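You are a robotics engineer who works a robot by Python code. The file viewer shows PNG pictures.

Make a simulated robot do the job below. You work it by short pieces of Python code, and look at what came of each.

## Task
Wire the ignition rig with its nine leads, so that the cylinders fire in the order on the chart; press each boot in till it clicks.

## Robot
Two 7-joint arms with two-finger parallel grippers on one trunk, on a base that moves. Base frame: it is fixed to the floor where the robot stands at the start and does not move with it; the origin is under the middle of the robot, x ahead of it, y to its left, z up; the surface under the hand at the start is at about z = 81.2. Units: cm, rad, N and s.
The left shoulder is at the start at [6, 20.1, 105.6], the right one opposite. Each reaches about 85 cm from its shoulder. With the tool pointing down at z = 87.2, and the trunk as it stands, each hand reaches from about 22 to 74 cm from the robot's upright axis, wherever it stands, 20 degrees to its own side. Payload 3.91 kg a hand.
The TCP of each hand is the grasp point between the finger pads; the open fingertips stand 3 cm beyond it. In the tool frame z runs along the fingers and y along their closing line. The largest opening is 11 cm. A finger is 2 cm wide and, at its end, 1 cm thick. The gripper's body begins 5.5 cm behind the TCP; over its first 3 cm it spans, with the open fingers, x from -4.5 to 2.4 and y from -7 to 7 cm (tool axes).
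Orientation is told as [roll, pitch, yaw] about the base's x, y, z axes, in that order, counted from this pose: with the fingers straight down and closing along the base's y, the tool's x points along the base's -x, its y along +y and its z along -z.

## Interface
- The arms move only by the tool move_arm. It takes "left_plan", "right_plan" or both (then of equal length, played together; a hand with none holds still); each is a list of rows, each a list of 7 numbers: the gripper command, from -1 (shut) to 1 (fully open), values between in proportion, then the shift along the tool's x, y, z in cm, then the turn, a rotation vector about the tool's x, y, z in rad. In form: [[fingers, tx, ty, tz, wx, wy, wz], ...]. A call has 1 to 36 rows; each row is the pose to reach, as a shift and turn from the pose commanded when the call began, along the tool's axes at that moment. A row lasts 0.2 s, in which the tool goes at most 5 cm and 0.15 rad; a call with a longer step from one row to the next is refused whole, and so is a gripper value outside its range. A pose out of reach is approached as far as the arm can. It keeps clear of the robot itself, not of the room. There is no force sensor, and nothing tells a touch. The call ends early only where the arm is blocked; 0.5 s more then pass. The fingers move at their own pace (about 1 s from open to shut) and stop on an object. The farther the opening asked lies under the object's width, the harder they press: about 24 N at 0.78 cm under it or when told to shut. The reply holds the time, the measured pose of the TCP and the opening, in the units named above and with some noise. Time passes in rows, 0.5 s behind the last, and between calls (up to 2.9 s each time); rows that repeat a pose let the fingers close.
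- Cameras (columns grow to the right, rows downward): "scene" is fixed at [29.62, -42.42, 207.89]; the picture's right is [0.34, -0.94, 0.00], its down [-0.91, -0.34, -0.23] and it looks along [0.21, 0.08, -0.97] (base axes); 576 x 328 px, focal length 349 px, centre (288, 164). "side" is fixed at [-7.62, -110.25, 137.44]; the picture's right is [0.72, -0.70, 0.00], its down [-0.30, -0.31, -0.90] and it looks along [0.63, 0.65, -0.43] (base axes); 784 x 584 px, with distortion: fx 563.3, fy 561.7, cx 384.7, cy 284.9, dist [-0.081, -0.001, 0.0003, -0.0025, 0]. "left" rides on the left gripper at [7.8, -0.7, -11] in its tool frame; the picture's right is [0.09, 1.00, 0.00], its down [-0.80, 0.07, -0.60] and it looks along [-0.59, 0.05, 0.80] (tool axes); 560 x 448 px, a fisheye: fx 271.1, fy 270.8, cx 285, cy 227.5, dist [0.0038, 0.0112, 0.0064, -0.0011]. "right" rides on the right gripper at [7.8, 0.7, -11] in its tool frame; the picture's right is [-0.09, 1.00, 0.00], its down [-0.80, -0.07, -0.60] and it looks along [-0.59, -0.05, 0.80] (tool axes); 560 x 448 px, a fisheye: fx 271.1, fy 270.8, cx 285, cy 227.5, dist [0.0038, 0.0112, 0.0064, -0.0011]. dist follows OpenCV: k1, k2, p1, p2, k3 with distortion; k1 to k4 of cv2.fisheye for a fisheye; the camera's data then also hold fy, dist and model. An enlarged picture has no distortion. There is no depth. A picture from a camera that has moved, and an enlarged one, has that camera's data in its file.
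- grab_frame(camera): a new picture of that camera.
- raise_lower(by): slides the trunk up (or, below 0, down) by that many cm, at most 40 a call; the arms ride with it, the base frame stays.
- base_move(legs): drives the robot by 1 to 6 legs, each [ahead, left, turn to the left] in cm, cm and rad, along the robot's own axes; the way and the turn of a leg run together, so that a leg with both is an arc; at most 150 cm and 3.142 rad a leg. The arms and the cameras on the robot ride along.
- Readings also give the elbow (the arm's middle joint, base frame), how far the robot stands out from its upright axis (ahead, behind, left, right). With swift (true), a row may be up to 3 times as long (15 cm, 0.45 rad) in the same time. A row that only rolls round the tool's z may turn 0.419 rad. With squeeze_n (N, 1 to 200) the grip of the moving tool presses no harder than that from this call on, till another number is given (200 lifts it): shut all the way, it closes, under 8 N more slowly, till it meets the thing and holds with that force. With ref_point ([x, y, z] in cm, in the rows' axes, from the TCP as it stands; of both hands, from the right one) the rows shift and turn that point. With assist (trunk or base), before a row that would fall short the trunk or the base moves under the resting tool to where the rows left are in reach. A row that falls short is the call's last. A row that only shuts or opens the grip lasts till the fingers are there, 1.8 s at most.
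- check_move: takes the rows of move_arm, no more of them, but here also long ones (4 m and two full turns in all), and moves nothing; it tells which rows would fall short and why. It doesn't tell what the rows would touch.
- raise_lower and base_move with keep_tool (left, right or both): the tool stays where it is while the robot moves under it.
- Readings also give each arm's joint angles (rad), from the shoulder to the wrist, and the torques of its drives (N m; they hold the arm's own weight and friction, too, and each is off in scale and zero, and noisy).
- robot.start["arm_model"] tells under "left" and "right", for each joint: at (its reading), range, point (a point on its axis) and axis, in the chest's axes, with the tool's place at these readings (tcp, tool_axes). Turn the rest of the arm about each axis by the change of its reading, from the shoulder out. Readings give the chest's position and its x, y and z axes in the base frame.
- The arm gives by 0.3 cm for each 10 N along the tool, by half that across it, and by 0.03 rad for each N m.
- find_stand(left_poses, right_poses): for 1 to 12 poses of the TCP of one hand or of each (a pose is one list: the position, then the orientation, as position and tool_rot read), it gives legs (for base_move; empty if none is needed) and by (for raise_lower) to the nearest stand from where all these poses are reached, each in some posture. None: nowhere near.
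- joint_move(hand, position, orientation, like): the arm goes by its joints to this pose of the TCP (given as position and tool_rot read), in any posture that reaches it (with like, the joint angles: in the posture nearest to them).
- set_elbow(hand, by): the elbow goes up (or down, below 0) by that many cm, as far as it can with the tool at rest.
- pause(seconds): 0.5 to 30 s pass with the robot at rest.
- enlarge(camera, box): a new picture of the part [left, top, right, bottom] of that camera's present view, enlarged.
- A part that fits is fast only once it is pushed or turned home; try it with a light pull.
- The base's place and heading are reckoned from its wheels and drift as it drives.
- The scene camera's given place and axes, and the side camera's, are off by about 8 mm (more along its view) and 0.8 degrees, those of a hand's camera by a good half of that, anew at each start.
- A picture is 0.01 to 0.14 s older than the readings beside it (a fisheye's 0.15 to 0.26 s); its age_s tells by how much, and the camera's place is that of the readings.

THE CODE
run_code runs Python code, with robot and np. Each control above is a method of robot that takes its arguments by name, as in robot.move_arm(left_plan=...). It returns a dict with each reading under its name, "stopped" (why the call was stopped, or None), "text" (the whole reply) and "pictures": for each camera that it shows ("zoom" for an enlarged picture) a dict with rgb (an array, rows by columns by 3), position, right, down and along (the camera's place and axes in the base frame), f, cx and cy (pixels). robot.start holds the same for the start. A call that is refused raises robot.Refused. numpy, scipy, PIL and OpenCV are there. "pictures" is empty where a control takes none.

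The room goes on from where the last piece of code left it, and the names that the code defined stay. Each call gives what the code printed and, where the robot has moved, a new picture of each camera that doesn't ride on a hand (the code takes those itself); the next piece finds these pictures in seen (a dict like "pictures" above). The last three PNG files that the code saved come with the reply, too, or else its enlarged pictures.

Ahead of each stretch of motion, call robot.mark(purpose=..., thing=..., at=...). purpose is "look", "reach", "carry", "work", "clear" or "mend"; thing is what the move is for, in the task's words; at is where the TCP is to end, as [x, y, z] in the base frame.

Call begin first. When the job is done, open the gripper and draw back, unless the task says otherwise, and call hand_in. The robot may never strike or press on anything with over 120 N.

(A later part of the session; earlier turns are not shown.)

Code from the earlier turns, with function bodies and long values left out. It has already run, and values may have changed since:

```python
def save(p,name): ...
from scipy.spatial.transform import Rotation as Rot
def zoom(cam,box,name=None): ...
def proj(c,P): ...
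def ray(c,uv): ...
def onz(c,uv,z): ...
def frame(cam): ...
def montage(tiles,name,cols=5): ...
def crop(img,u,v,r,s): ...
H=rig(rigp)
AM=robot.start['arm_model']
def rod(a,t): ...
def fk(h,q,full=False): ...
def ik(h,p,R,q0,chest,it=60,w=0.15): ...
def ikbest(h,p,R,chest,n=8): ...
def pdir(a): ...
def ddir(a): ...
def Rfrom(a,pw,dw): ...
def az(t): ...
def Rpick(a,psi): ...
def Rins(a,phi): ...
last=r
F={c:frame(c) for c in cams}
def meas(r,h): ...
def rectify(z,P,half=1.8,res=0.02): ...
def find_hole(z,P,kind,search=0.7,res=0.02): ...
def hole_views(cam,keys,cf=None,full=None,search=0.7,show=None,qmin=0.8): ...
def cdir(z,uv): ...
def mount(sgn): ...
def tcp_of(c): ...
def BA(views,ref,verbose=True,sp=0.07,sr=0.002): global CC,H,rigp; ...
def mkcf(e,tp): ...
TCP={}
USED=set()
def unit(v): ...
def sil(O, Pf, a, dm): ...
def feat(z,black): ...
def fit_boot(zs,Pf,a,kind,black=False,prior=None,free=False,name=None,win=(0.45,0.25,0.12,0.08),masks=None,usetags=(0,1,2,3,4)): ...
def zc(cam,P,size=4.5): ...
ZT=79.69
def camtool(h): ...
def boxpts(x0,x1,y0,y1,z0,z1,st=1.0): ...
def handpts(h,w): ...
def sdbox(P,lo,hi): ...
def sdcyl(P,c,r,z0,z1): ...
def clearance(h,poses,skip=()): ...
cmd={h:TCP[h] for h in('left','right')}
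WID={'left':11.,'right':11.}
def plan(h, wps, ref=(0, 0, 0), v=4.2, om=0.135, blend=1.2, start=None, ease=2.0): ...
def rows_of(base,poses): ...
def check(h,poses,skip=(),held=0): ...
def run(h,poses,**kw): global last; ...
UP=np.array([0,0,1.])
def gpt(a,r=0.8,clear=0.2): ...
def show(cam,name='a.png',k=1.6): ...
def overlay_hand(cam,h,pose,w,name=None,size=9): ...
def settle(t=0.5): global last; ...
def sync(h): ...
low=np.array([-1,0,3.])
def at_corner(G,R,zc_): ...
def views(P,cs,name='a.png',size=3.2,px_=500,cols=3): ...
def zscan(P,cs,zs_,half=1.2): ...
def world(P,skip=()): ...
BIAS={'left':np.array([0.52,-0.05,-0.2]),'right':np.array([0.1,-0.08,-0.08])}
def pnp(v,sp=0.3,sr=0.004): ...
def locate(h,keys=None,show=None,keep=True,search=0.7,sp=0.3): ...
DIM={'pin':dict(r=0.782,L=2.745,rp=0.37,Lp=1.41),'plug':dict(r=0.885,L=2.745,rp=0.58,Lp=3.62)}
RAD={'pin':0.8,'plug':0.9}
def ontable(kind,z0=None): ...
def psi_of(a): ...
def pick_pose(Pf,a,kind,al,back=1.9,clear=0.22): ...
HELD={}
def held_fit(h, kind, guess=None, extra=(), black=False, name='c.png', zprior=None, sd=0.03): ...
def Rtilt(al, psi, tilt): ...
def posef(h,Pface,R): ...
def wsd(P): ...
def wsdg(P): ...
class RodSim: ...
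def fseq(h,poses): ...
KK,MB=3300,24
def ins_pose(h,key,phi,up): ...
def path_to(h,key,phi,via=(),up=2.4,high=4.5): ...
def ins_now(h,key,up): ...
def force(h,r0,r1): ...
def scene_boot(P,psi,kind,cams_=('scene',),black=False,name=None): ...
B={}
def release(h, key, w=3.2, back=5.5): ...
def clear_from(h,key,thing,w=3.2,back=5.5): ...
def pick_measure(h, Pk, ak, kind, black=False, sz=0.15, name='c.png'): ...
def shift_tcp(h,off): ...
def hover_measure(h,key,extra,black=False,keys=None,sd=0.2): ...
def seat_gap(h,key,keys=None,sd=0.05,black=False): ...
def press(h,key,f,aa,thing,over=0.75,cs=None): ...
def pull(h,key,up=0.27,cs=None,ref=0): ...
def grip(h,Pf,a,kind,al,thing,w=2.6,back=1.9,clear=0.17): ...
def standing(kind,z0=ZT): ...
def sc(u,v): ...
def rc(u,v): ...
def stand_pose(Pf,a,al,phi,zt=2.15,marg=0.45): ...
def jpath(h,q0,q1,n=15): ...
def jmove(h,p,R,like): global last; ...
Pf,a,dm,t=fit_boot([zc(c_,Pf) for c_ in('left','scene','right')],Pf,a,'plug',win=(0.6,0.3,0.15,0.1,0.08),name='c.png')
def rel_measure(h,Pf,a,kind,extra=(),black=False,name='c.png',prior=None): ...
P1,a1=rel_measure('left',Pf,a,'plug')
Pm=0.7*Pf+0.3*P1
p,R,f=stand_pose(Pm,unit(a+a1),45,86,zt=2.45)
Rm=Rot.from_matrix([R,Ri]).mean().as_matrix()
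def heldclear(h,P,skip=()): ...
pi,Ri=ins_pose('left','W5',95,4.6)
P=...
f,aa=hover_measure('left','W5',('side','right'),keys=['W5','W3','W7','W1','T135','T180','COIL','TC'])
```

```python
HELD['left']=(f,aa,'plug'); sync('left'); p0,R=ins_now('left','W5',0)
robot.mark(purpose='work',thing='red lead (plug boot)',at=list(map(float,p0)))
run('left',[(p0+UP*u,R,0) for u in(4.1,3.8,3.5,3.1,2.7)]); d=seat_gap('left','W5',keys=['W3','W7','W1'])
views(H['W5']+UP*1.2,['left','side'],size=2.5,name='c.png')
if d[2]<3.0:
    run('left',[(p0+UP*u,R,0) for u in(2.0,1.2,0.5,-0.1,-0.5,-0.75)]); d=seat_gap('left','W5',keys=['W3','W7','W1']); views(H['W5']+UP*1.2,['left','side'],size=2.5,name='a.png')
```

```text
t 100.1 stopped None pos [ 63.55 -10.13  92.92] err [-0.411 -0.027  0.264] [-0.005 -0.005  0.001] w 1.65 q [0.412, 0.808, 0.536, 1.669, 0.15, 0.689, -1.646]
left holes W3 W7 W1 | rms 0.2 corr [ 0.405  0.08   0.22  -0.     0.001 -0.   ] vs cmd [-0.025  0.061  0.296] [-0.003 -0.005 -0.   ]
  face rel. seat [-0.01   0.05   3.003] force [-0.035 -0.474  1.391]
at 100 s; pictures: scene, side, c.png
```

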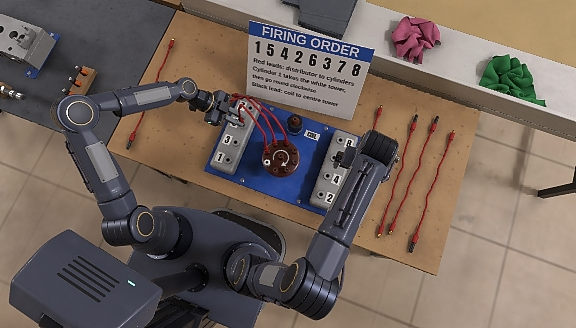

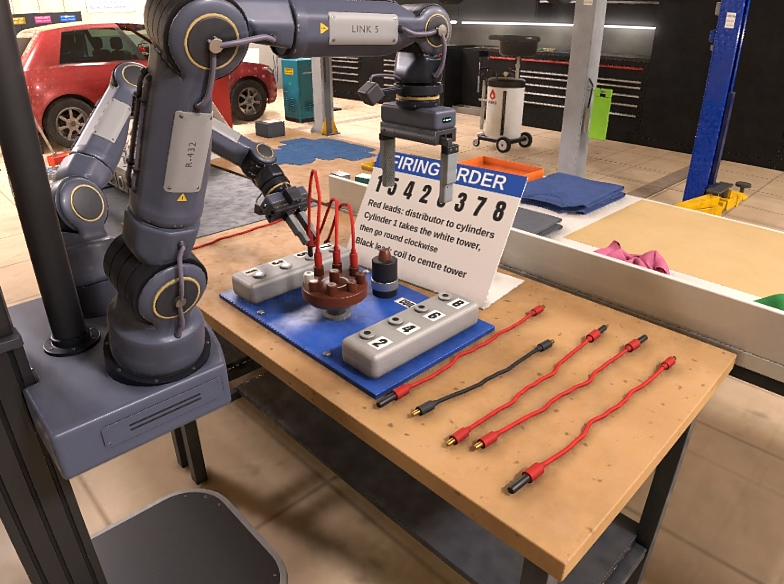

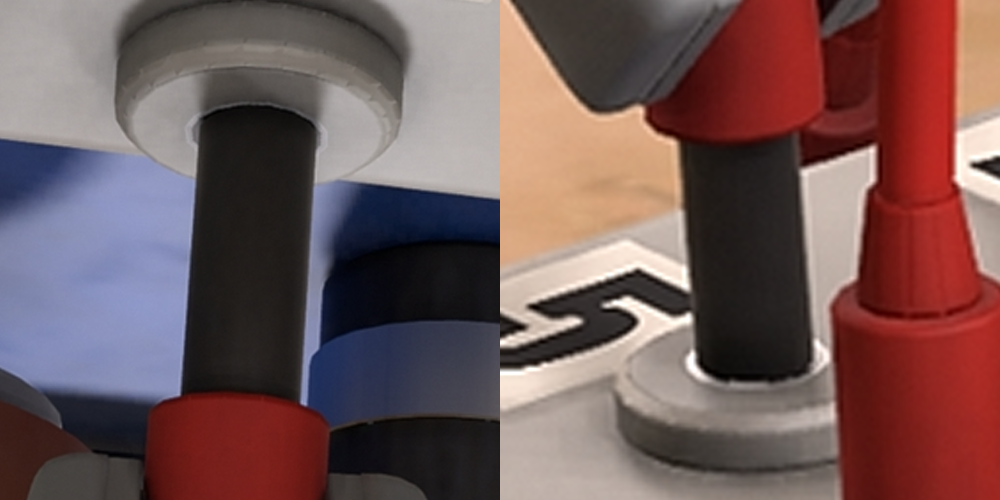

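```python
run('left',[(p0+UP*u,R,0) for u in(2.0,1.2,0.5,-0.1,-0.5,-0.75,-0.75)]); d=seat_gap('left','W5',keys=['W3','W7','W1']); views(H['W5']+UP*1.2,['left','side'],size=2.5,name='a.png')
if d[2]<0.1: pull('left','W5')
```

```text
t 101.6 stopped None pos [ 63.55 -10.07  90.13] err [-0.411  0.033  0.924] [-0.009 -0.003 -0.003] w 1.66 q [0.429, 0.876, 0.529, 1.656, 0.134, 0.654, -1.682]
left holes  | rms 0.0 corr [0.405 0.08  0.22  0.    0.    0.   ] vs cmd [0.096 0.035 1.024] [-0.007 -0.003 -0.   ]
  face rel. seat [0.105 0.014 0.286] force [-1.962 -1.41  15.219]
at 102 s; pictures: scene, side, a.png
```

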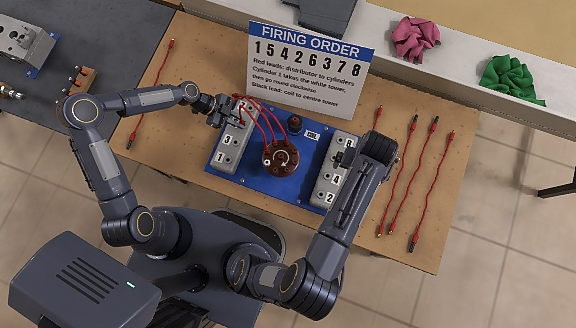

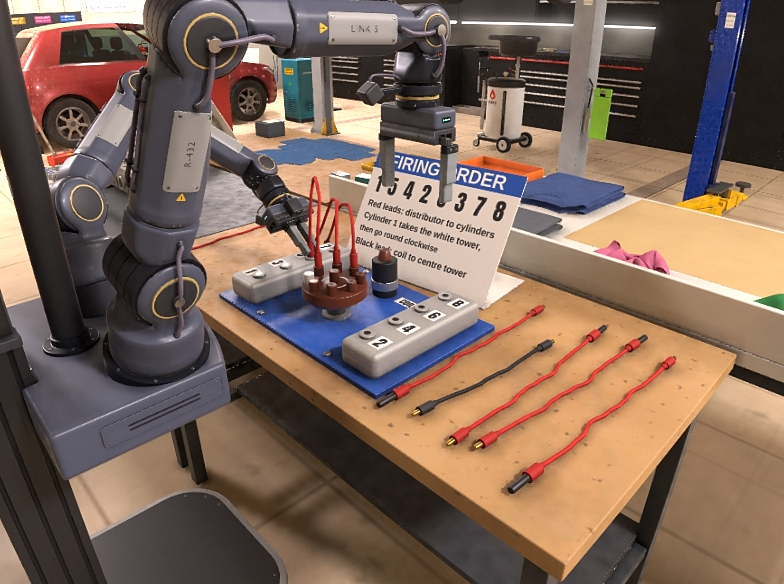

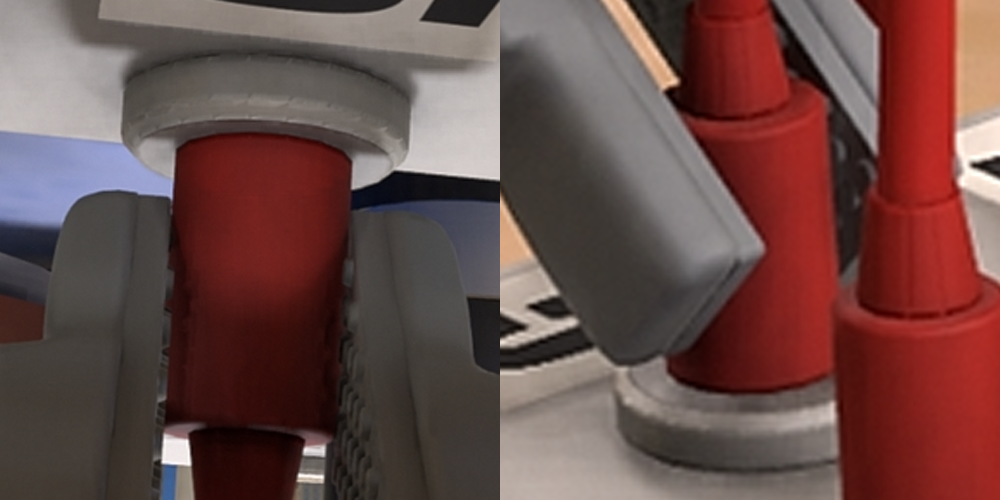

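```python
BIAS['left']=np.array([0.39,0.1,-0.1])
d=pull('left','W5')
```

```text
t 102.2 stopped None pos [ 63.56 -10.09  90.14] err [-0.401  0.013 -0.086] [-0.005 -0.001 -0.003] w 1.66 q [0.426, 0.869, 0.527, 1.662, 0.133, 0.654, -1.677]
left holes W3 W7 W1 | rms 0.4 corr [ 0.243  0.13  -0.202  0.    -0.003 -0.002] vs cmd [ 0.025  0.011 -0.29 ] [-0.002 -0.003 -0.003]
  face rel. seat [ 0.03   0.004 -0.016] force [ 0.207 -2.375 -3.276]
at 102 s; pictures: scene, side, b.png
```

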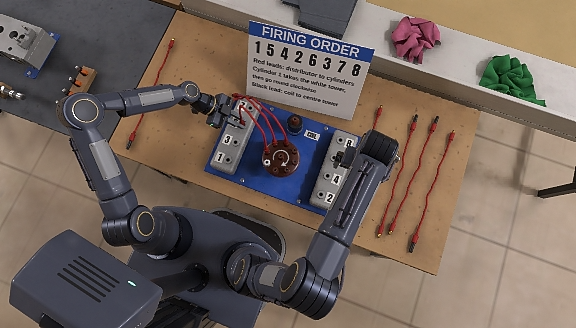

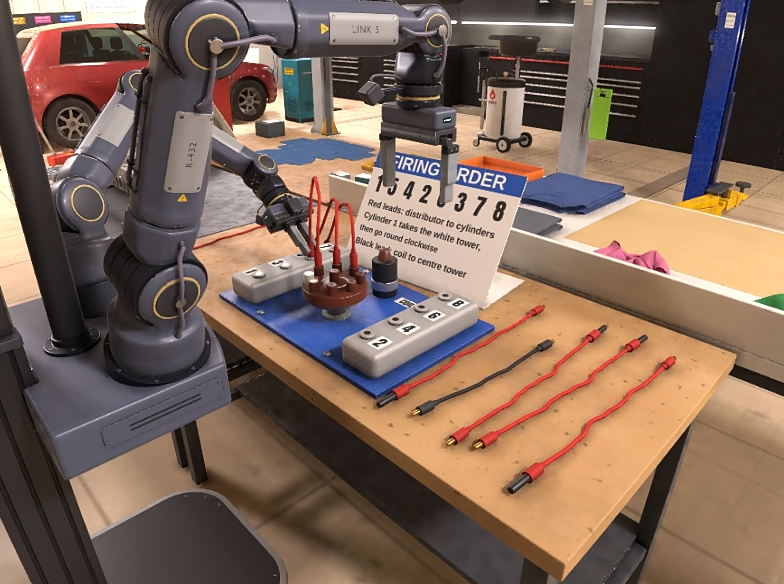

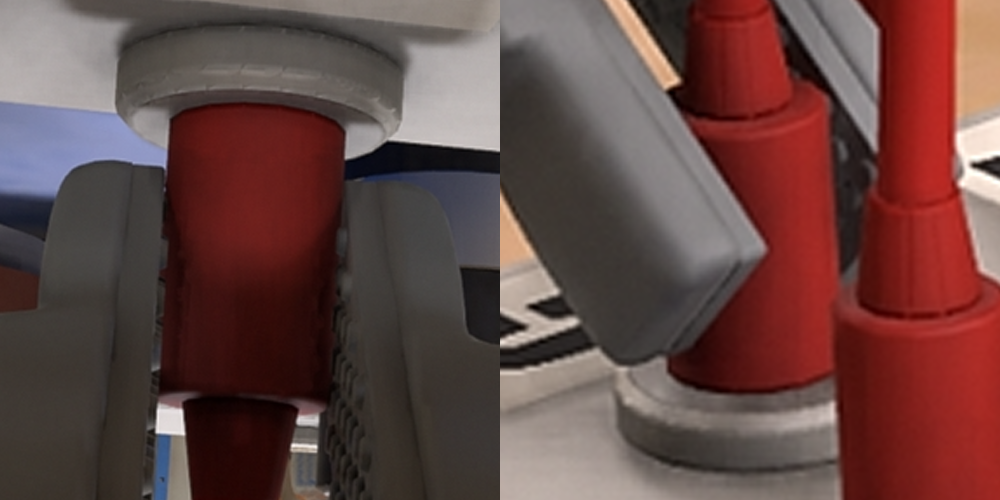

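```python
Pf,a,_=B['L4f']; pp,Rp=pick_pose(Pf,a,'pin',45); CH=np.array(last['chest position'])
qp,e=ik('left',pp+UP*2.2,Rp,[0.5,1.2,-0.6,0.9,1.2,0.5,1.9],CH); print(qp,e)
def track(h,q,P,w=0.3):
    out=[]
    for p,R,_ in P: q,e=ik(h,p,R,q,CH,it=12,w=w); out.append((q,e))
    Q=np.array([o[0] for o in out]); rg=AM[h]['rg']; print('max err %.2f'%max(o[1] for o in out),'margin',np.minimum(Q-rg[:,0],rg[:,1]-Q).min(0),'end',q); return Q
HELD_bak=HELD['left']; HELD['left']=(Rp.T@(Pf-pp),Rp.T@a,'pin'); cmd_bak=cmd['left']; cmd['left']=(pp,Rp); wb=WID['left']; WID['left']=0
def V(h,Fv,psi,tilt,al=45): R=Rtilt(al,psi,tilt); return (posef(h,Fv,R),R,0)
for nm,via in[('a',[(pp+UP*3,Rp,0),V('left',[80,24,94],-25,35),V('left',[66,14,102],-90,50),V('left',[50,-2,101],-150,65),V('left',[49,-17,97],-175,85)]),
              ('b',[(pp+UP*3,Rp,0),V('left',[80,22,92],-30,35),V('left',[64,8,98],-90,45),V('left',[51,-8,98],-150,60)])]:
    P=path_to('left','T135',178,via,up=2.3); sq=[(Pf,a)]+fseq('left',P); s_=RodSim(Pf,a,az(184),k=KK,mb=MB); tr=[]
    for i in range(0,len(sq)-1,4): s_.go(sq[i:i+5]); tr.append(s_.X[-1].round(0).tolist())
    print(nm,len(P),s_.boot(),tr); track('left',qp,P); print(clearance('left',[(p,R,1.5) for p,R,w in P]))
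HELD['left']=HELD_bak; cmd['left']=cmd_bak; WID['left']=wb
```

```text
[ 0.245  1.208 -0.643  0.791  1.148  0.511  1.986] 2.5336983625126428e-14
a 33 (array([54.727,  4.063, 82.457]), 87, 46) [[40.0, 26.0, 81.0], [40.0, 26.0, 80.0], [40.0, 26.0, 80.0], [41.0, 26.0, 80.0], [41.0, 26.0, 80.0], [47.0, 25.0, 80.0], [55.0, 13.0, 80.0], [55.0, 6.0, 80.0], [55.0, 6.0, 80.0]]
max err 0.00 margin [0.601 0.831 1.505 0.41  1.703 0.579 0.831] end [-1.611  0.959 -0.783  2.06  -0.918  0.259  1.842]
{('finger', 'table'): (1.25, 0)}
b 32 (array([55.238,  4.078, 82.45 ]), 86, 46) [[40.0, 26.0, 81.0], [40.0, 26.0, 80.0], [40.0, 26.0, 80.0], [40.0, 26.0, 80.0], [40.0, 26.0, 80.0], [47.0, 22.0, 80.0], [55.0, 11.0, 80.0], [55.0, 6.0, 80.0]]
max err 0.00 margin [0.571 0.831 1.615 0.587 1.703 0.659 0.9  ] end [-1.68   1.022 -0.88   2.06  -0.578  0.196  1.542]
{('finger', 'table'): (1.21, 0)}
at 102 s; pictures: none, as the robot has not moved
```

```python
clear_from('left','W5','red lead (plug boot)',w=3.2,back=8)
pre=pp+UP*6; qt,e=ik('left',pre,Rp,qp,CH); print(qt,e)
J=jpath('left',np.array(last['left_joint angles']),qt); print(clearance('left',[j[:3] for j in J]))
for j in J[::2]: print(j[0].round(0),j[1][:,2].round(2),j[1][:,0].round(2))
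save(zoom('side',[230,150,430,320]),'a.png')
```

```text
t 103.8 stopped None pos [63.03 -4.43 96.15] err [-0.455 -0.155  0.234] [-0.002 -0.001  0.009] w 3.21 q [0.534, 0.7, 0.567, 1.653, 0.161, 0.845, -1.681]
[ 0.197  1.153 -0.713  0.813  1.135  0.565  2.043] 8.625799626202177e-15
{('finger', 'table'): (1.09, 9)}
[63. -4. 96.] [ 0.07 -0.73 -0.68] [-0.06  0.68 -0.73]
[68.  0. 93.] [ 0.19 -0.71 -0.68] [-0.7   0.39 -0.6 ]
[72.  5. 90.] [ 0.3  -0.64 -0.71] [-0.95 -0.15 -0.27]
[75. 11. 87.] [ 0.41 -0.53 -0.74] [-0.74 -0.67  0.07]
[78. 17. 85.] [ 0.5  -0.39 -0.77] [-0.22 -0.92  0.32]
[80. 22. 85.] [ 0.58 -0.24 -0.78] [ 0.32 -0.81  0.49]
[83. 27. 86.] [ 0.64 -0.09 -0.76] [ 0.66 -0.44  0.61]
[86. 30. 89.] [ 0.71  0.04 -0.71] [0.71 0.04 0.71]
at 104 s; pictures: scene, side, a.png
```

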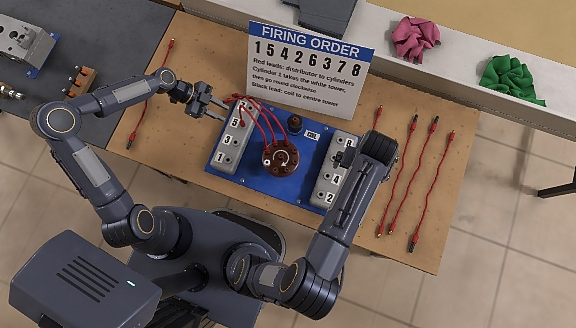

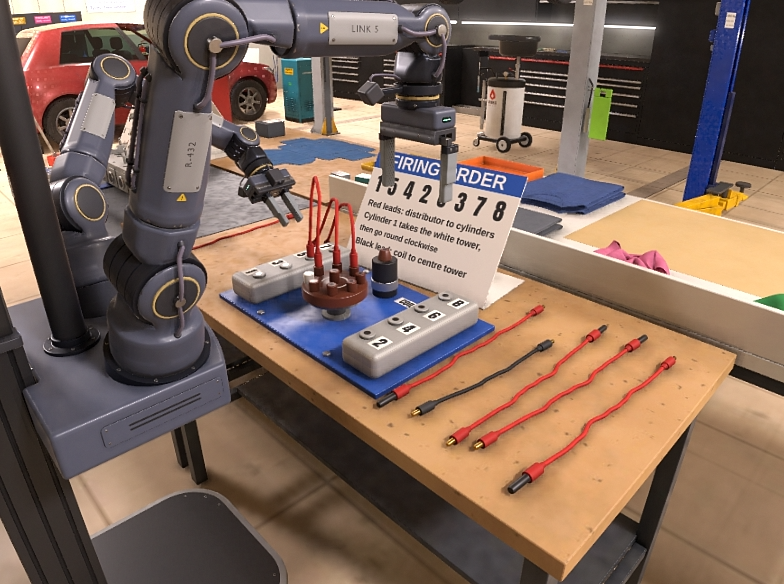

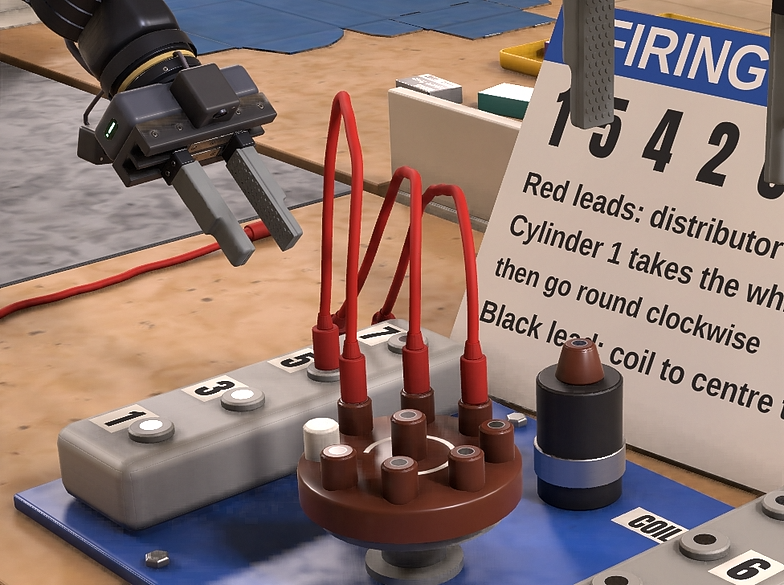

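```python
pre=pp+np.array([-2,0,14]); qt,e=ik('left',pre,Rp,qp,CH); print(qt,e)
J=jpath('left',np.array(last['left_joint angles']),qt); print(clearance('left',[j[:3] for j in J]),[j[0].round(0).tolist() for j in J[::2]])
robot.mark(purpose='reach',thing='red lead (distributor boot)',at=list(map(float,pp)))
jmove('left',pre,Rp,qt)
P=plan('left',[(pp+UP*6,Rp,3.2),(pp+UP*2.4,Rp,3.2,0.7)]); r=check('left',P)
if 'every row' in r['text']:
    run('left',P); settle(); P1,a1,P2=pick_measure('left',Pf,a,'pin')
    ims=[overlay_hand('side','left',TCP['left'],last['left_width'],size=4),overlay_hand('scene','left',TCP['left'],last['left_width'],size=4)]
    montage([crop(ims[0],392,310,110,2.54),crop(ims[1],288,170,100,2.8)],'a.png')
```

```text
[ 0.096  0.991 -0.804  0.927  1.085  0.649  2.095] 3.0607050763278426e-14
{} [[63.0, -4.0, 96.0], [67.0, -0.0, 93.0], [70.0, 5.0, 91.0], [74.0, 10.0, 89.0], [76.0, 16.0, 89.0], [79.0, 22.0, 90.0], [82.0, 27.0, 92.0], [84.0, 30.0, 97.0]]
t 108.5 None [ 0.087  0.033 -0.093] [0.003 0.003 0.001] [0.084, 0.97, -0.81, 0.953, 1.086, 0.648, 2.086]
rows 5 clear {}
every row is in reach
t 110.1 stopped None pos [86.17 29.88 85.42] err [-0.087 -0.128  0.278] [ 0.004  0.001 -0.   ] w 3.21 q [0.22, 1.197, -0.693, 0.82, 1.21, 0.525, 1.957]
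left holes  | rms 0.0 corr [ 0.243  0.13  -0.202  0.     0.     0.   ] vs cmd [0.165 0.014 0.024] [ 0.005  0.    -0.002]
on table [89.181 30.663 80.5  ] 3.8 by size [89.164 30.663 80.574] known [89.566 30.188 80.49 ]
at 111 s; pictures: scene, side, c.png, a.png
```

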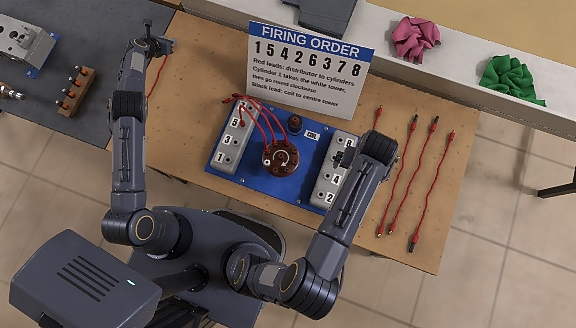

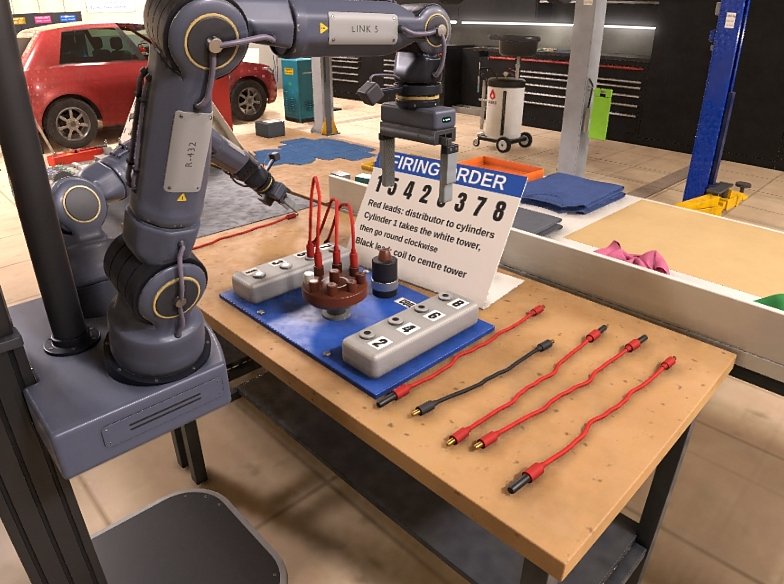

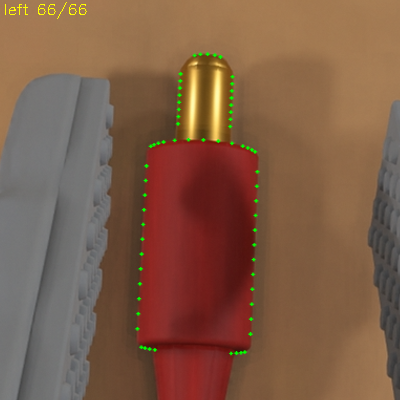

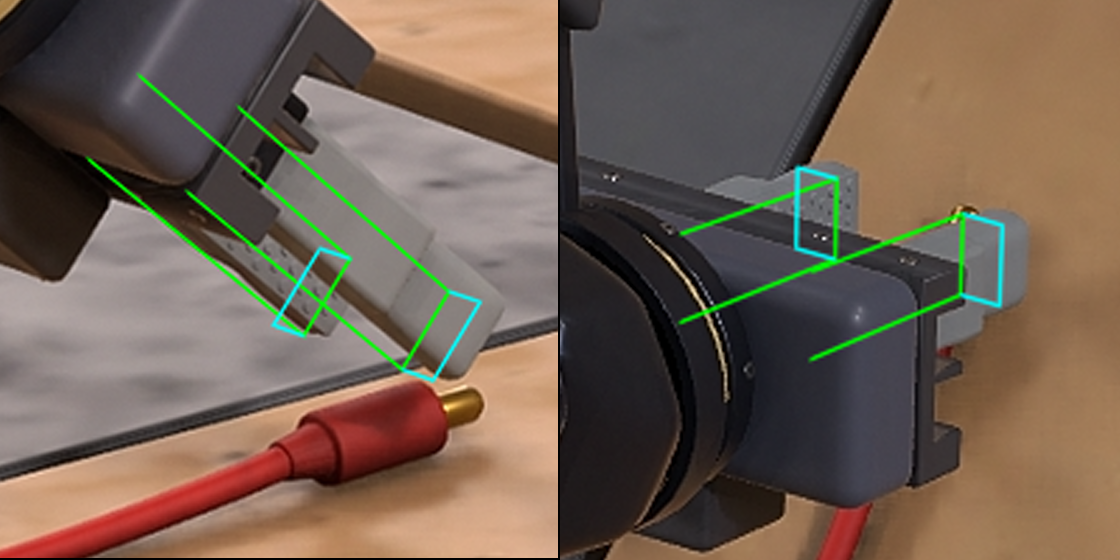

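```python
shift_tcp('left',Pf-(P1+P2)/2); grip('left',Pf,a1,'pin',45,'red lead (distributor boot)')
pp,Rp=cmd['left']
via=[(pp+UP*3,Rp,0),V('left',[80,23,93],-30,35),V('left',[64,10,99],-90,45),V('left',[50,-6,99],-150,60),V('left',[50,-18,96.5],-175,85)]
P=path_to('left','T135',178,via,up=2.5); r=check('left',P,held=1.5); print(heldclear('left',P))
```

```text
{('finger', 'table'): (0.17, 2)}
t 112.2 stopped None pos [85.53 30.42 82.97] err [-0.729  0.451  0.281] [-0.005  0.002  0.006] w 1.42 q [0.253, 1.218, -0.649, 0.831, 1.243, 0.487, 1.901]
rows 33 clear {('finger', 'table'): (1.16, 0)}
every row is in reach
{'table': (0.99, 0)}
at 112 s; pictures: scene, side
```

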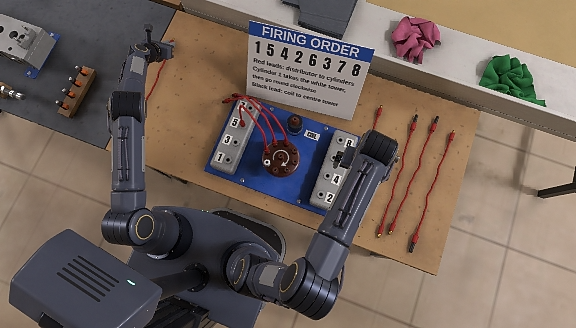

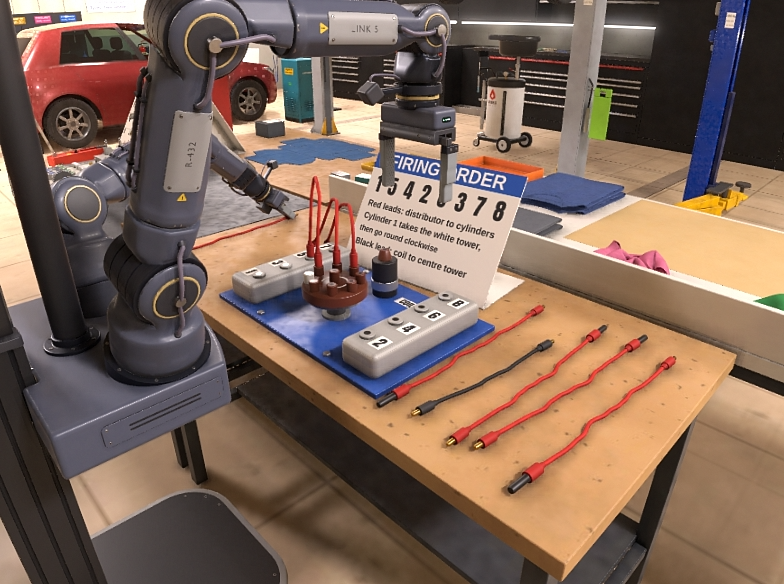

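```python
robot.mark(purpose='carry',thing='red lead (distributor boot)',at=list(map(float,P[-1][0])))
run('left',P); settle(); HOV=last; BIAS['left']=np.array([0.05,-0.05,-0.17])
f,aa=hover_measure('left','T135',('side',))
save(zoom('scene',[170,75,330,200]),'a.png')
```

```text
t 120.3 stopped None pos [ 50.4  -25.17  96.73] err [-0.761  0.335  0.57 ] [-0.006  0.003  0.   ] w 1.41 q [-1.536, 0.85, -0.66, 2.089, -1.155, 0.37, 2.028]
left holes T135 T180 TC T225 T270 T315 W1 | rms 0.3 corr [ 0.08  -0.063 -0.317 -0.     0.002 -0.001] vs cmd [-0.584  0.241  0.337] [-0.006  0.005 -0.002]
held face [ 0.774 -0.047  4.118] axis [ 0.73  -0.034  0.683] alpha 46.9 d [-0.015 -0.047  0.219]
face [-0.438  0.162  2.682] axis [-0.04  -0.039 -0.998] tip [-0.494  0.107  1.274]
at 121 s; pictures: scene, side, c.png, a.png
```

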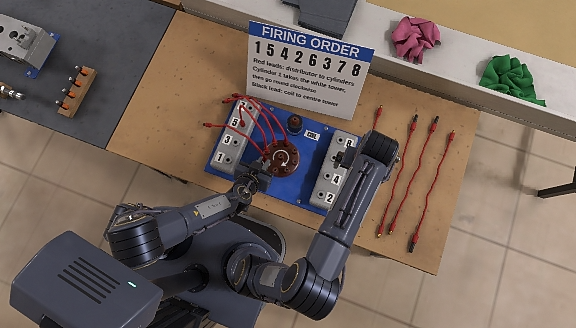

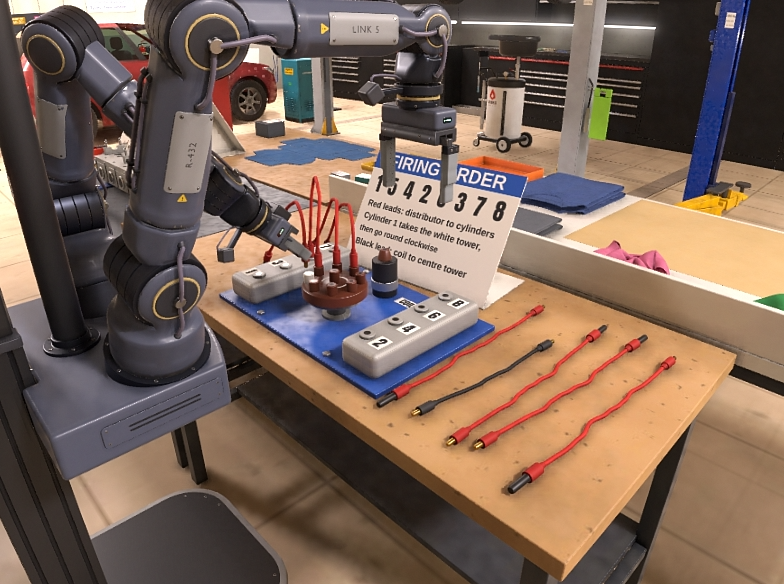

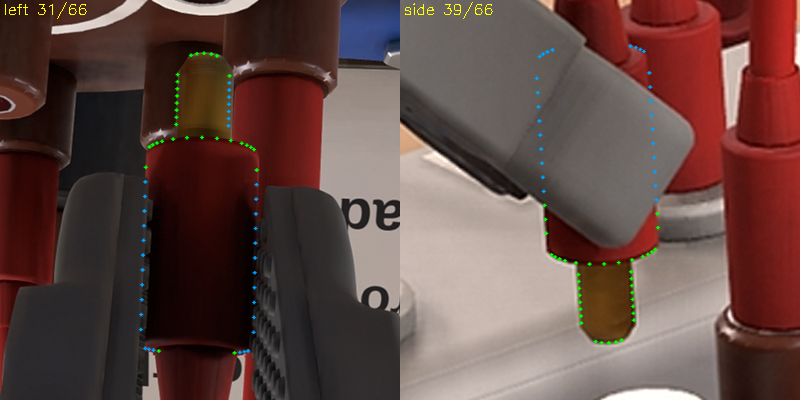

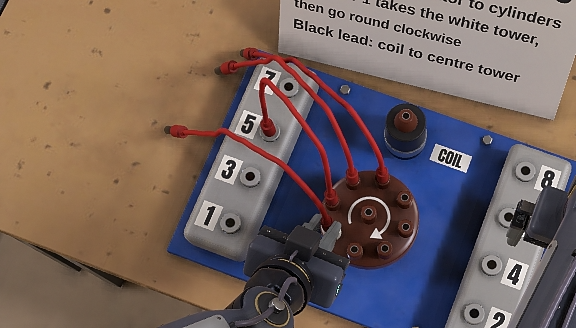

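```python
def press(h,key,f,aa,thing,over=0.75,cs=None,keys=None):
    kind=HELD[h][2]; HELD[h]=(f,aa,kind); sync(h); Lp=DIM[kind]['Lp']; p0,R=ins_now(h,key,0)
    us=[Lp+0.5,Lp+0.2,Lp-0.1,Lp-0.5]+([2.5,1.7,1.0] if kind=='plug' else [])+[0.4,-0.1,-over*0.7,-over,-over]
    P=[(p0+UP*u,R,0) for u in us]; t=robot.check_move(**{h+'_plan':rows_of(cmd[h],P)})['text']
    if 'every row' not in t: raise RuntimeError(t)
    robot.mark(purpose='work',thing=thing,at=list(map(float,p0))); run(h,P); d=seat_gap(h,key,keys=keys)
    views(H[key]+UP*1.2,cs or [h,'side'],size=2.5,name='a.png'); return d
d=press('left','T135',f,aa,'red lead (distributor boot)')
if d[2]<0.1: pull('left','T135')
```

```text
t 122.7 stopped None pos [ 50.65 -25.57  93.9 ] err [-0.229 -0.01   0.927] [ 0.003 -0.017  0.006] w 1.41 q [-1.552, 0.983, -0.656, 2.082, -1.335, 0.365, 2.276]
left holes T180 | rms 0.0 corr [ 0.118 -0.172 -0.102 -0.    -0.     0.   ] vs cmd [-0.168 -0.032  0.718] [ 0.002 -0.016  0.004]
  face rel. seat [-0.115 -0.015  0.008] force [-0.694  1.02  16.236]
t 123.4 stopped None pos [ 50.7  -25.48  94.02] err [-0.179  0.08   0.027] [ 0.004 -0.    -0.002] w 1.41 q [-1.529, 0.958, -0.635, 2.079, -1.306, 0.375, 2.222]
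left holes T180 TC T225 T270 T315 | rms 0.3 corr [ 0.005 -0.101 -0.236 -0.001  0.001 -0.001] vs cmd [-0.005 -0.039 -0.272] [ 0.004  0.005 -0.001]
  face rel. seat [-0.023 -0.029 -0.015] force [ 0.425 -1.214 -4.688]
at 124 s; pictures: scene, side, a.png, b.png
```

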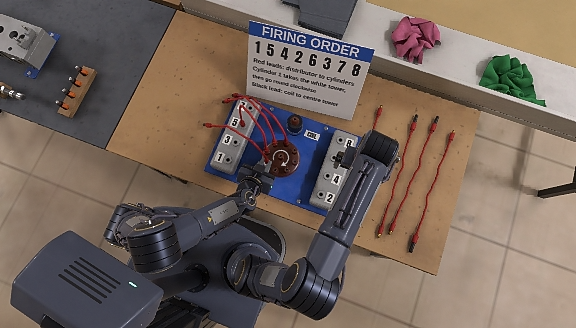

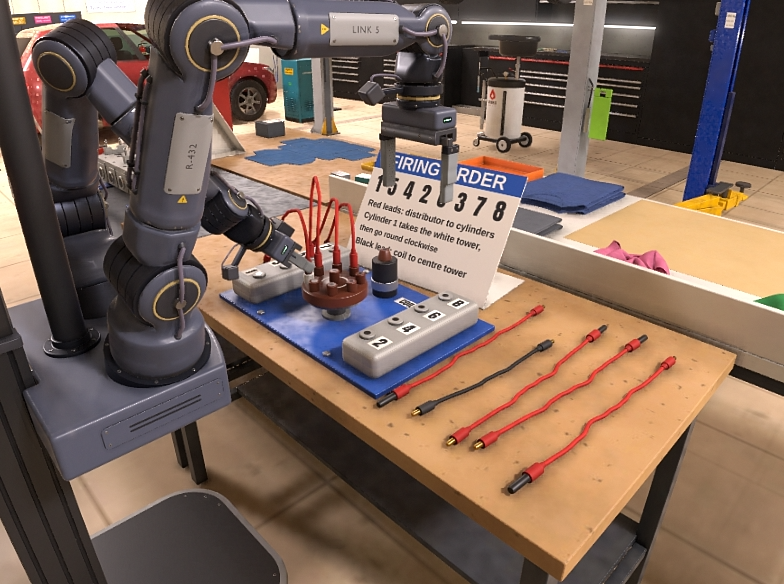

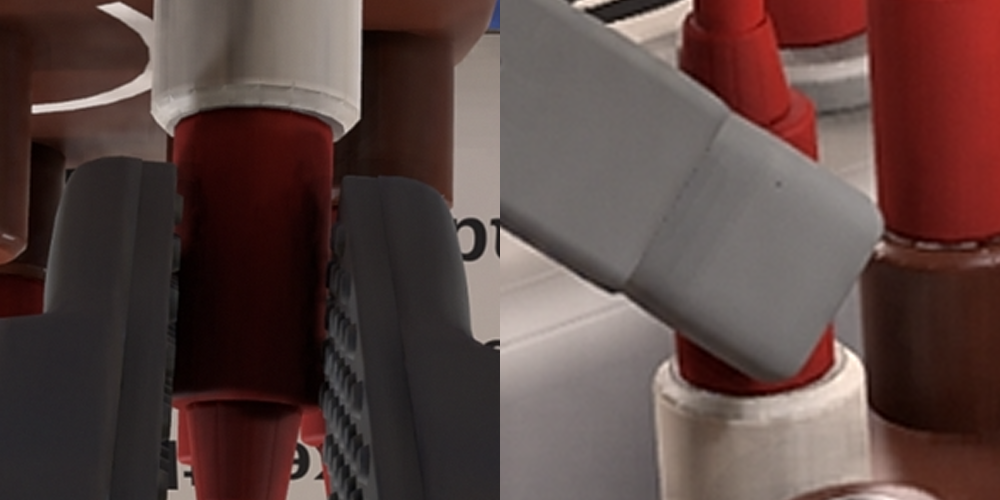

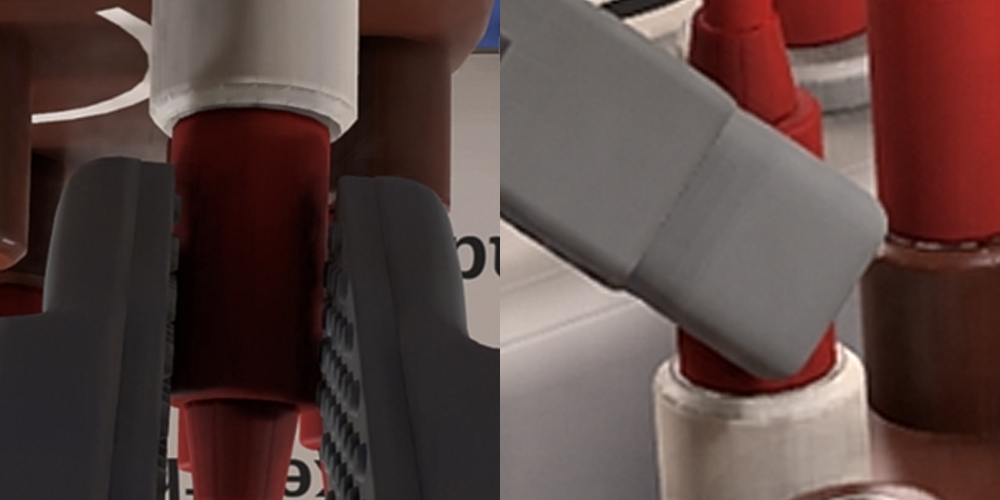

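```python
USED.add('T135'); F['scene']=frame('scene'); F['side']=frame('side')
def topview(P,size=6,name='a.png',cam='scene'):
    z=zc(cam,P,size*1.1); c=proj(z,P)[0]; px=z['f']/((np.array(P)-z['position'])@z['along']); k=300/(size*px); save(crop(z['rgb'],c[0],c[1],size*px,k),name)
    return z,(lambda u,v:c+(np.array([u,v])-300)/k)
def fit_standing(z,m,tipuv,backuv,kind,others=(),z0=ZT,black=False,name='c.png',tipz=None):
    Lt=DIM[kind]['Lp']+2.75; tip=onz(z,m(*tipuv),tipz or z0+0.35); o,d=ray(z,m(*backuv)); b=d@(o-tip); disc_=b*b-((o-tip)@(o-tip)-Lt**2); t=-b-np.sqrt(max(disc_,0)); back=o+d*t; a=unit(tip-back)
    Pf,a,dm,t=fit_boot([z]+[zc(c_,back) for c_ in others],back+a*2.75,a,kind,black=black,prior=standing(kind,z0),win=(0.4,0.2,0.1,0.08),name=name)
    print('face',Pf,'axis',a,'psi %.0f tilt %.0f'%(psi_of(a),np.degrees(np.arcsin(-a[2]))),'tip',Pf+a*DIM[kind]['Lp']); return Pf,a
z,m=topview([59,2,82])
```

```text
at 124 s; pictures: a.png
```

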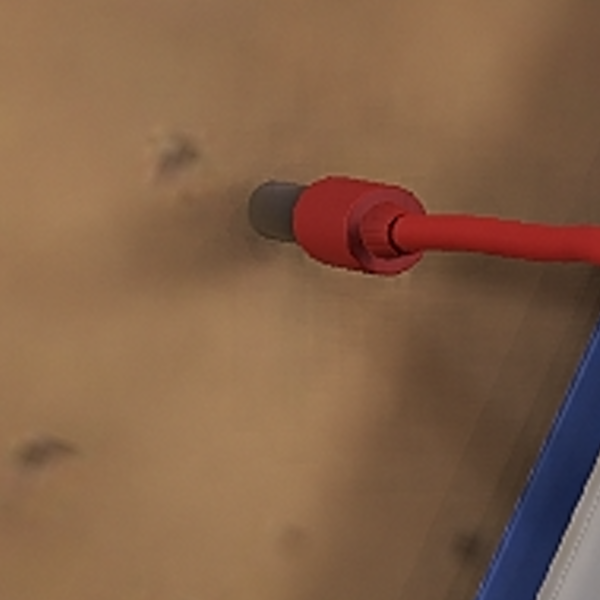

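```python
Pf,a=fit_standing(z,m,(272,211),(388,232),'plug')
p,R,f=stand_pose(Pf,a,45,95,zt=2.35); print(R[:,2],clearance('left',[(p,R,3.2)]))
clear_from('left','T135','red lead (distributor boot)',back=5.5)
Rm=Rot.from_matrix([R,cmd['left'][1]]).mean().as_matrix()
P=plan('left',[(np.array([48,-8,98.]),Rm,3.2),(p-R[:,2]*7+[-2,2,0],R,3.2),(p-R[:,2]*2.5,R,3.2,0.7)],ref=low); r=check('left',P)
```

```text
face [60.599  1.77  82.712] axis [ 0.123  0.648 -0.752] psi 79 tilt 49 tip [61.044  4.116 79.992]
[ 0.18 -0.08 -0.98] {}
t 125.4 stopped None pos [ 46.73 -25.58  98.26] err [-0.13  -0.037  0.282] [-0.002 -0.007 -0.001] w 3.23 q [-1.6, 0.777, -0.559, 2.128, -1.152, 0.55, 2.063]
rows 16 clear {}
every row is in reach
at 125 s; pictures: scene, side, c.png
```

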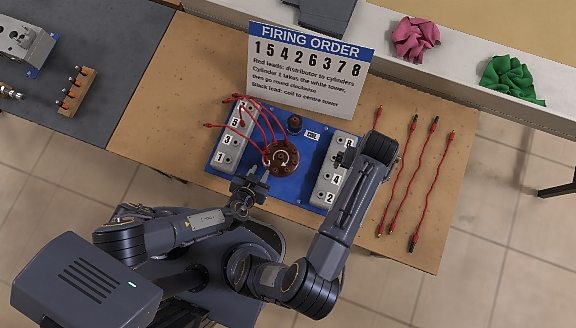

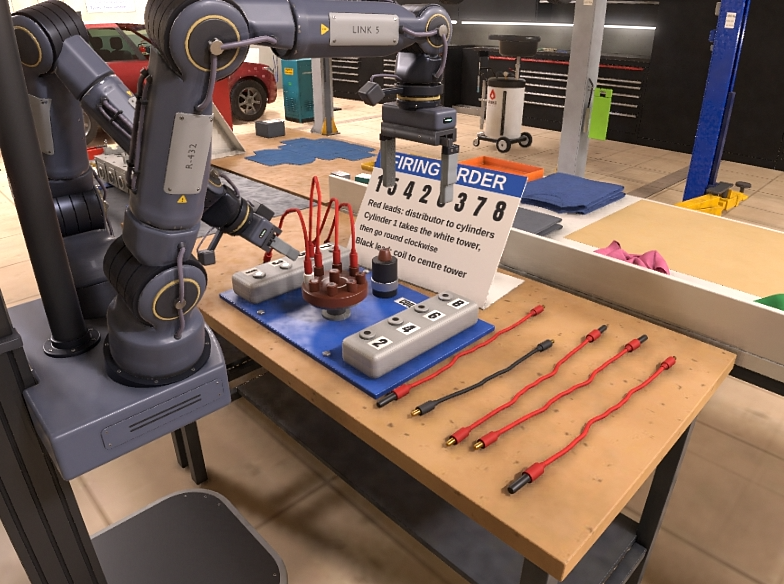

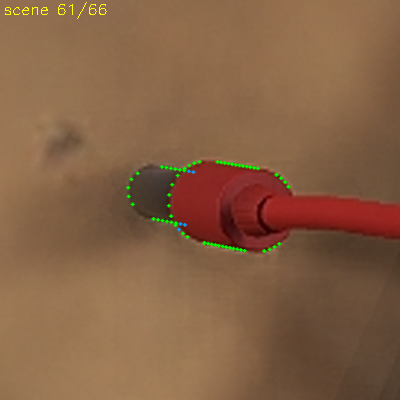

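```python
robot.mark(purpose='reach',thing='red lead (plug boot)',at=list(map(float,p)))
run('left',P); settle(); BIAS['left']=np.array([0.45,-0.03,-0.17])
def rel_measure(h,Pf,a,kind,extra=(),black=False,name='c.png',z0=ZT,stand=True,sd=0.3):
    locate(h); zs=[zc(h,Pf+a*0.4,4.5)]+[zc(c_,Pf) for c_ in extra]; ray_=unit(Pf-zs[0]['position']); st=standing(kind,z0)
    P1,a1,dm,t=fit_boot(zs,Pf,a,kind,black=black,prior=lambda P,aa:np.r_[(P-Pf)@ray_/sd,(aa-a)/0.08,st(P,aa) if stand else []],win=(0.8,0.5,0.3,0.15,0.08,0.06),name=name)
    p,R=TCP[h]; print('seen',P1,a1,'d',P1-Pf,a1-a,'in tool',R.T@(P1-p),R.T@a1,'tip',P1+a1*DIM[kind]['Lp']); return P1,a1
P1,a1=rel_measure('left',Pf,a,'plug'); show('left')
```

```text
t 129.0 stopped None pos [59.39  1.24 88.85] err [-0.137  0.13   0.168] [ 0.002 -0.002  0.009] w 3.23 q [-0.148, 0.581, -0.157, 1.927, -0.405, 0.489, -1.211]
left holes  | rms 0.0 corr [ 0.45 -0.03 -0.17  0.    0.    0.  ] vs cmd [ 0.236  0.154 -0.142] [ 0.004 -0.005  0.009]
seen [60.591  1.809 82.722] [ 0.121  0.624 -0.772] d [-0.008  0.04   0.009] [-0.002 -0.024 -0.02 ] in tool [ 0.988 -0.241  5.815] [ 0.681 -0.006  0.732] tip [61.028  4.069 79.927]
at 129 s; pictures: scene, side, c.png, a.png
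```

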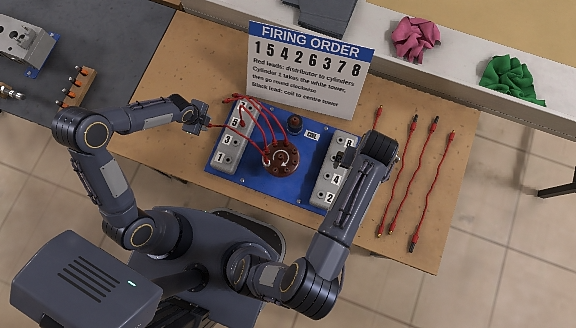

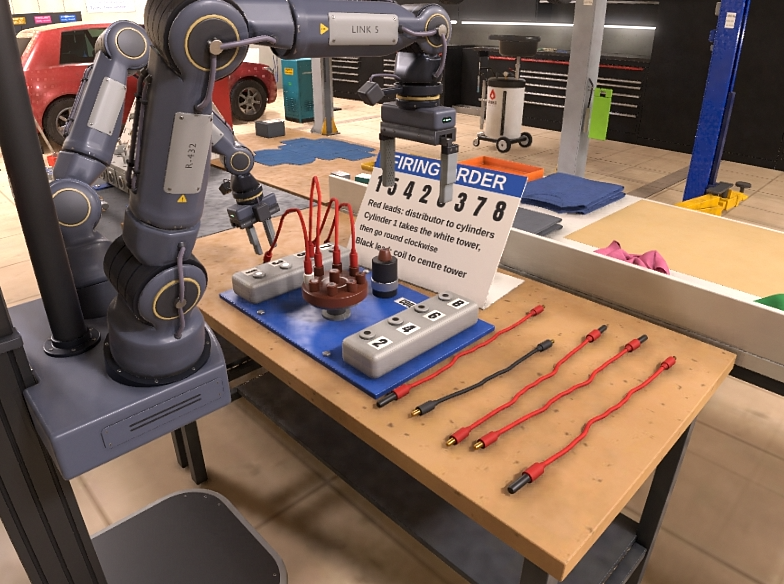

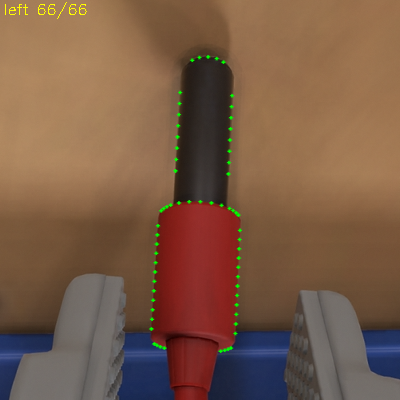

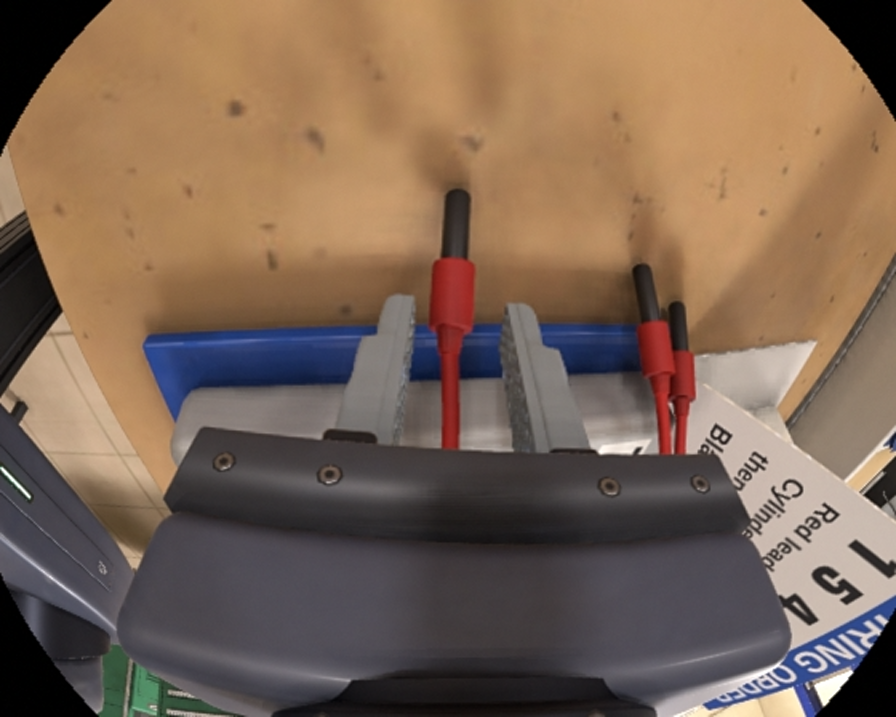

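```python
def grip_standing(h,Pf,a,kind,al,phi,thing,zt=2.35,w=3.2):
    sync(h); p,R,f=stand_pose(Pf,a,al,phi,zt=zt); p0=cmd[h][0]; d=R.T@(p0-p)
    P=[(p+R@(d*[.2,.2,.55]),R,w),(p+R@(d*[0,0,.15]),R,w),(p,R,w),(p,R,0)]; print(clearance(h,P[:3]))
    robot.mark(purpose='reach',thing=thing,at=list(map(float,p))); run(h,P); HELD[h]=(f,pdir(al),kind); return p,R,f
p,R,f=grip_standing('left',P1,unit(a+a1),'plug',45,95,'red lead (plug boot)')
pi,Ri=ins_pose('left','W1',112,4.7); Rm=Rot.from_matrix([R,Ri]).mean().as_matrix()
P=plan('left',[(p+UP*3,R,0,0.7),(posef('left',[55,-3,92.3],Rm),Rm,0),(pi+UP*0.8,Ri,0),(pi,Ri,0,0.5)],ref=f,blend=0.9)
r=check('left',P,held=1.7); print(heldclear('left',P))
if 'every row' in r['text'] and 1.5<last['left_width']<1.9:
    robot.mark(purpose='carry',thing='red lead (plug boot)',at=list(map(float,pi)))
    run('left',P); settle(); HOV=last; locate('right',keep=False)
    f,aa=hover_measure('left','W1',('side','right'),keys=['W1','W3','W7','T180','T225','TC'])
```

```text
{}
t 131.1 stopped None pos [59.59  1.04 86.66] err [-0.385  0.035  0.405] [-0.001 -0.001 -0.007] w 1.63 q [-0.105, 0.635, -0.136, 1.92, -0.398, 0.438, -1.243]
rows 9 clear {}
every row is in reach
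{'table': (0.9, 0), 'W1': (0.8, 8)}
t 133.2 stopped None pos [ 49.09 -10.07  95.12] err [-0.438  0.12   0.404] [ 0.001  0.003 -0.005] w 1.63 q [0.522, 0.393, 0.627, 2.335, 0.663, 0.239, -1.834]
right holes T180 T225 T270 T315 TC COIL W1 W2 W4 W6 W7 W8 | rms 0.4 corr [ 0.101 -0.094 -0.126 -0.     0.001 -0.001] vs cmd [ 0.092 -0.024 -0.071] [-0.     0.    -0.001]
left holes W1 W3 W7 | rms 0.3 corr [ 0.339  0.133 -0.158  0.    -0.     0.   ] vs cmd [-0.151  0.273  0.3  ] [ 0.006  0.004 -0.007]
held face [1.023 0.032 3.798] axis [ 0.718 -0.004  0.696] alpha 45.9 d [-0.12   0.032  0.304]
face [-0.036  0.023  4.855] axis [-0.014  0.02  -1.   ] tip [-0.087  0.094  1.236]
at 134 s; pictures: scene, side, c.png
```

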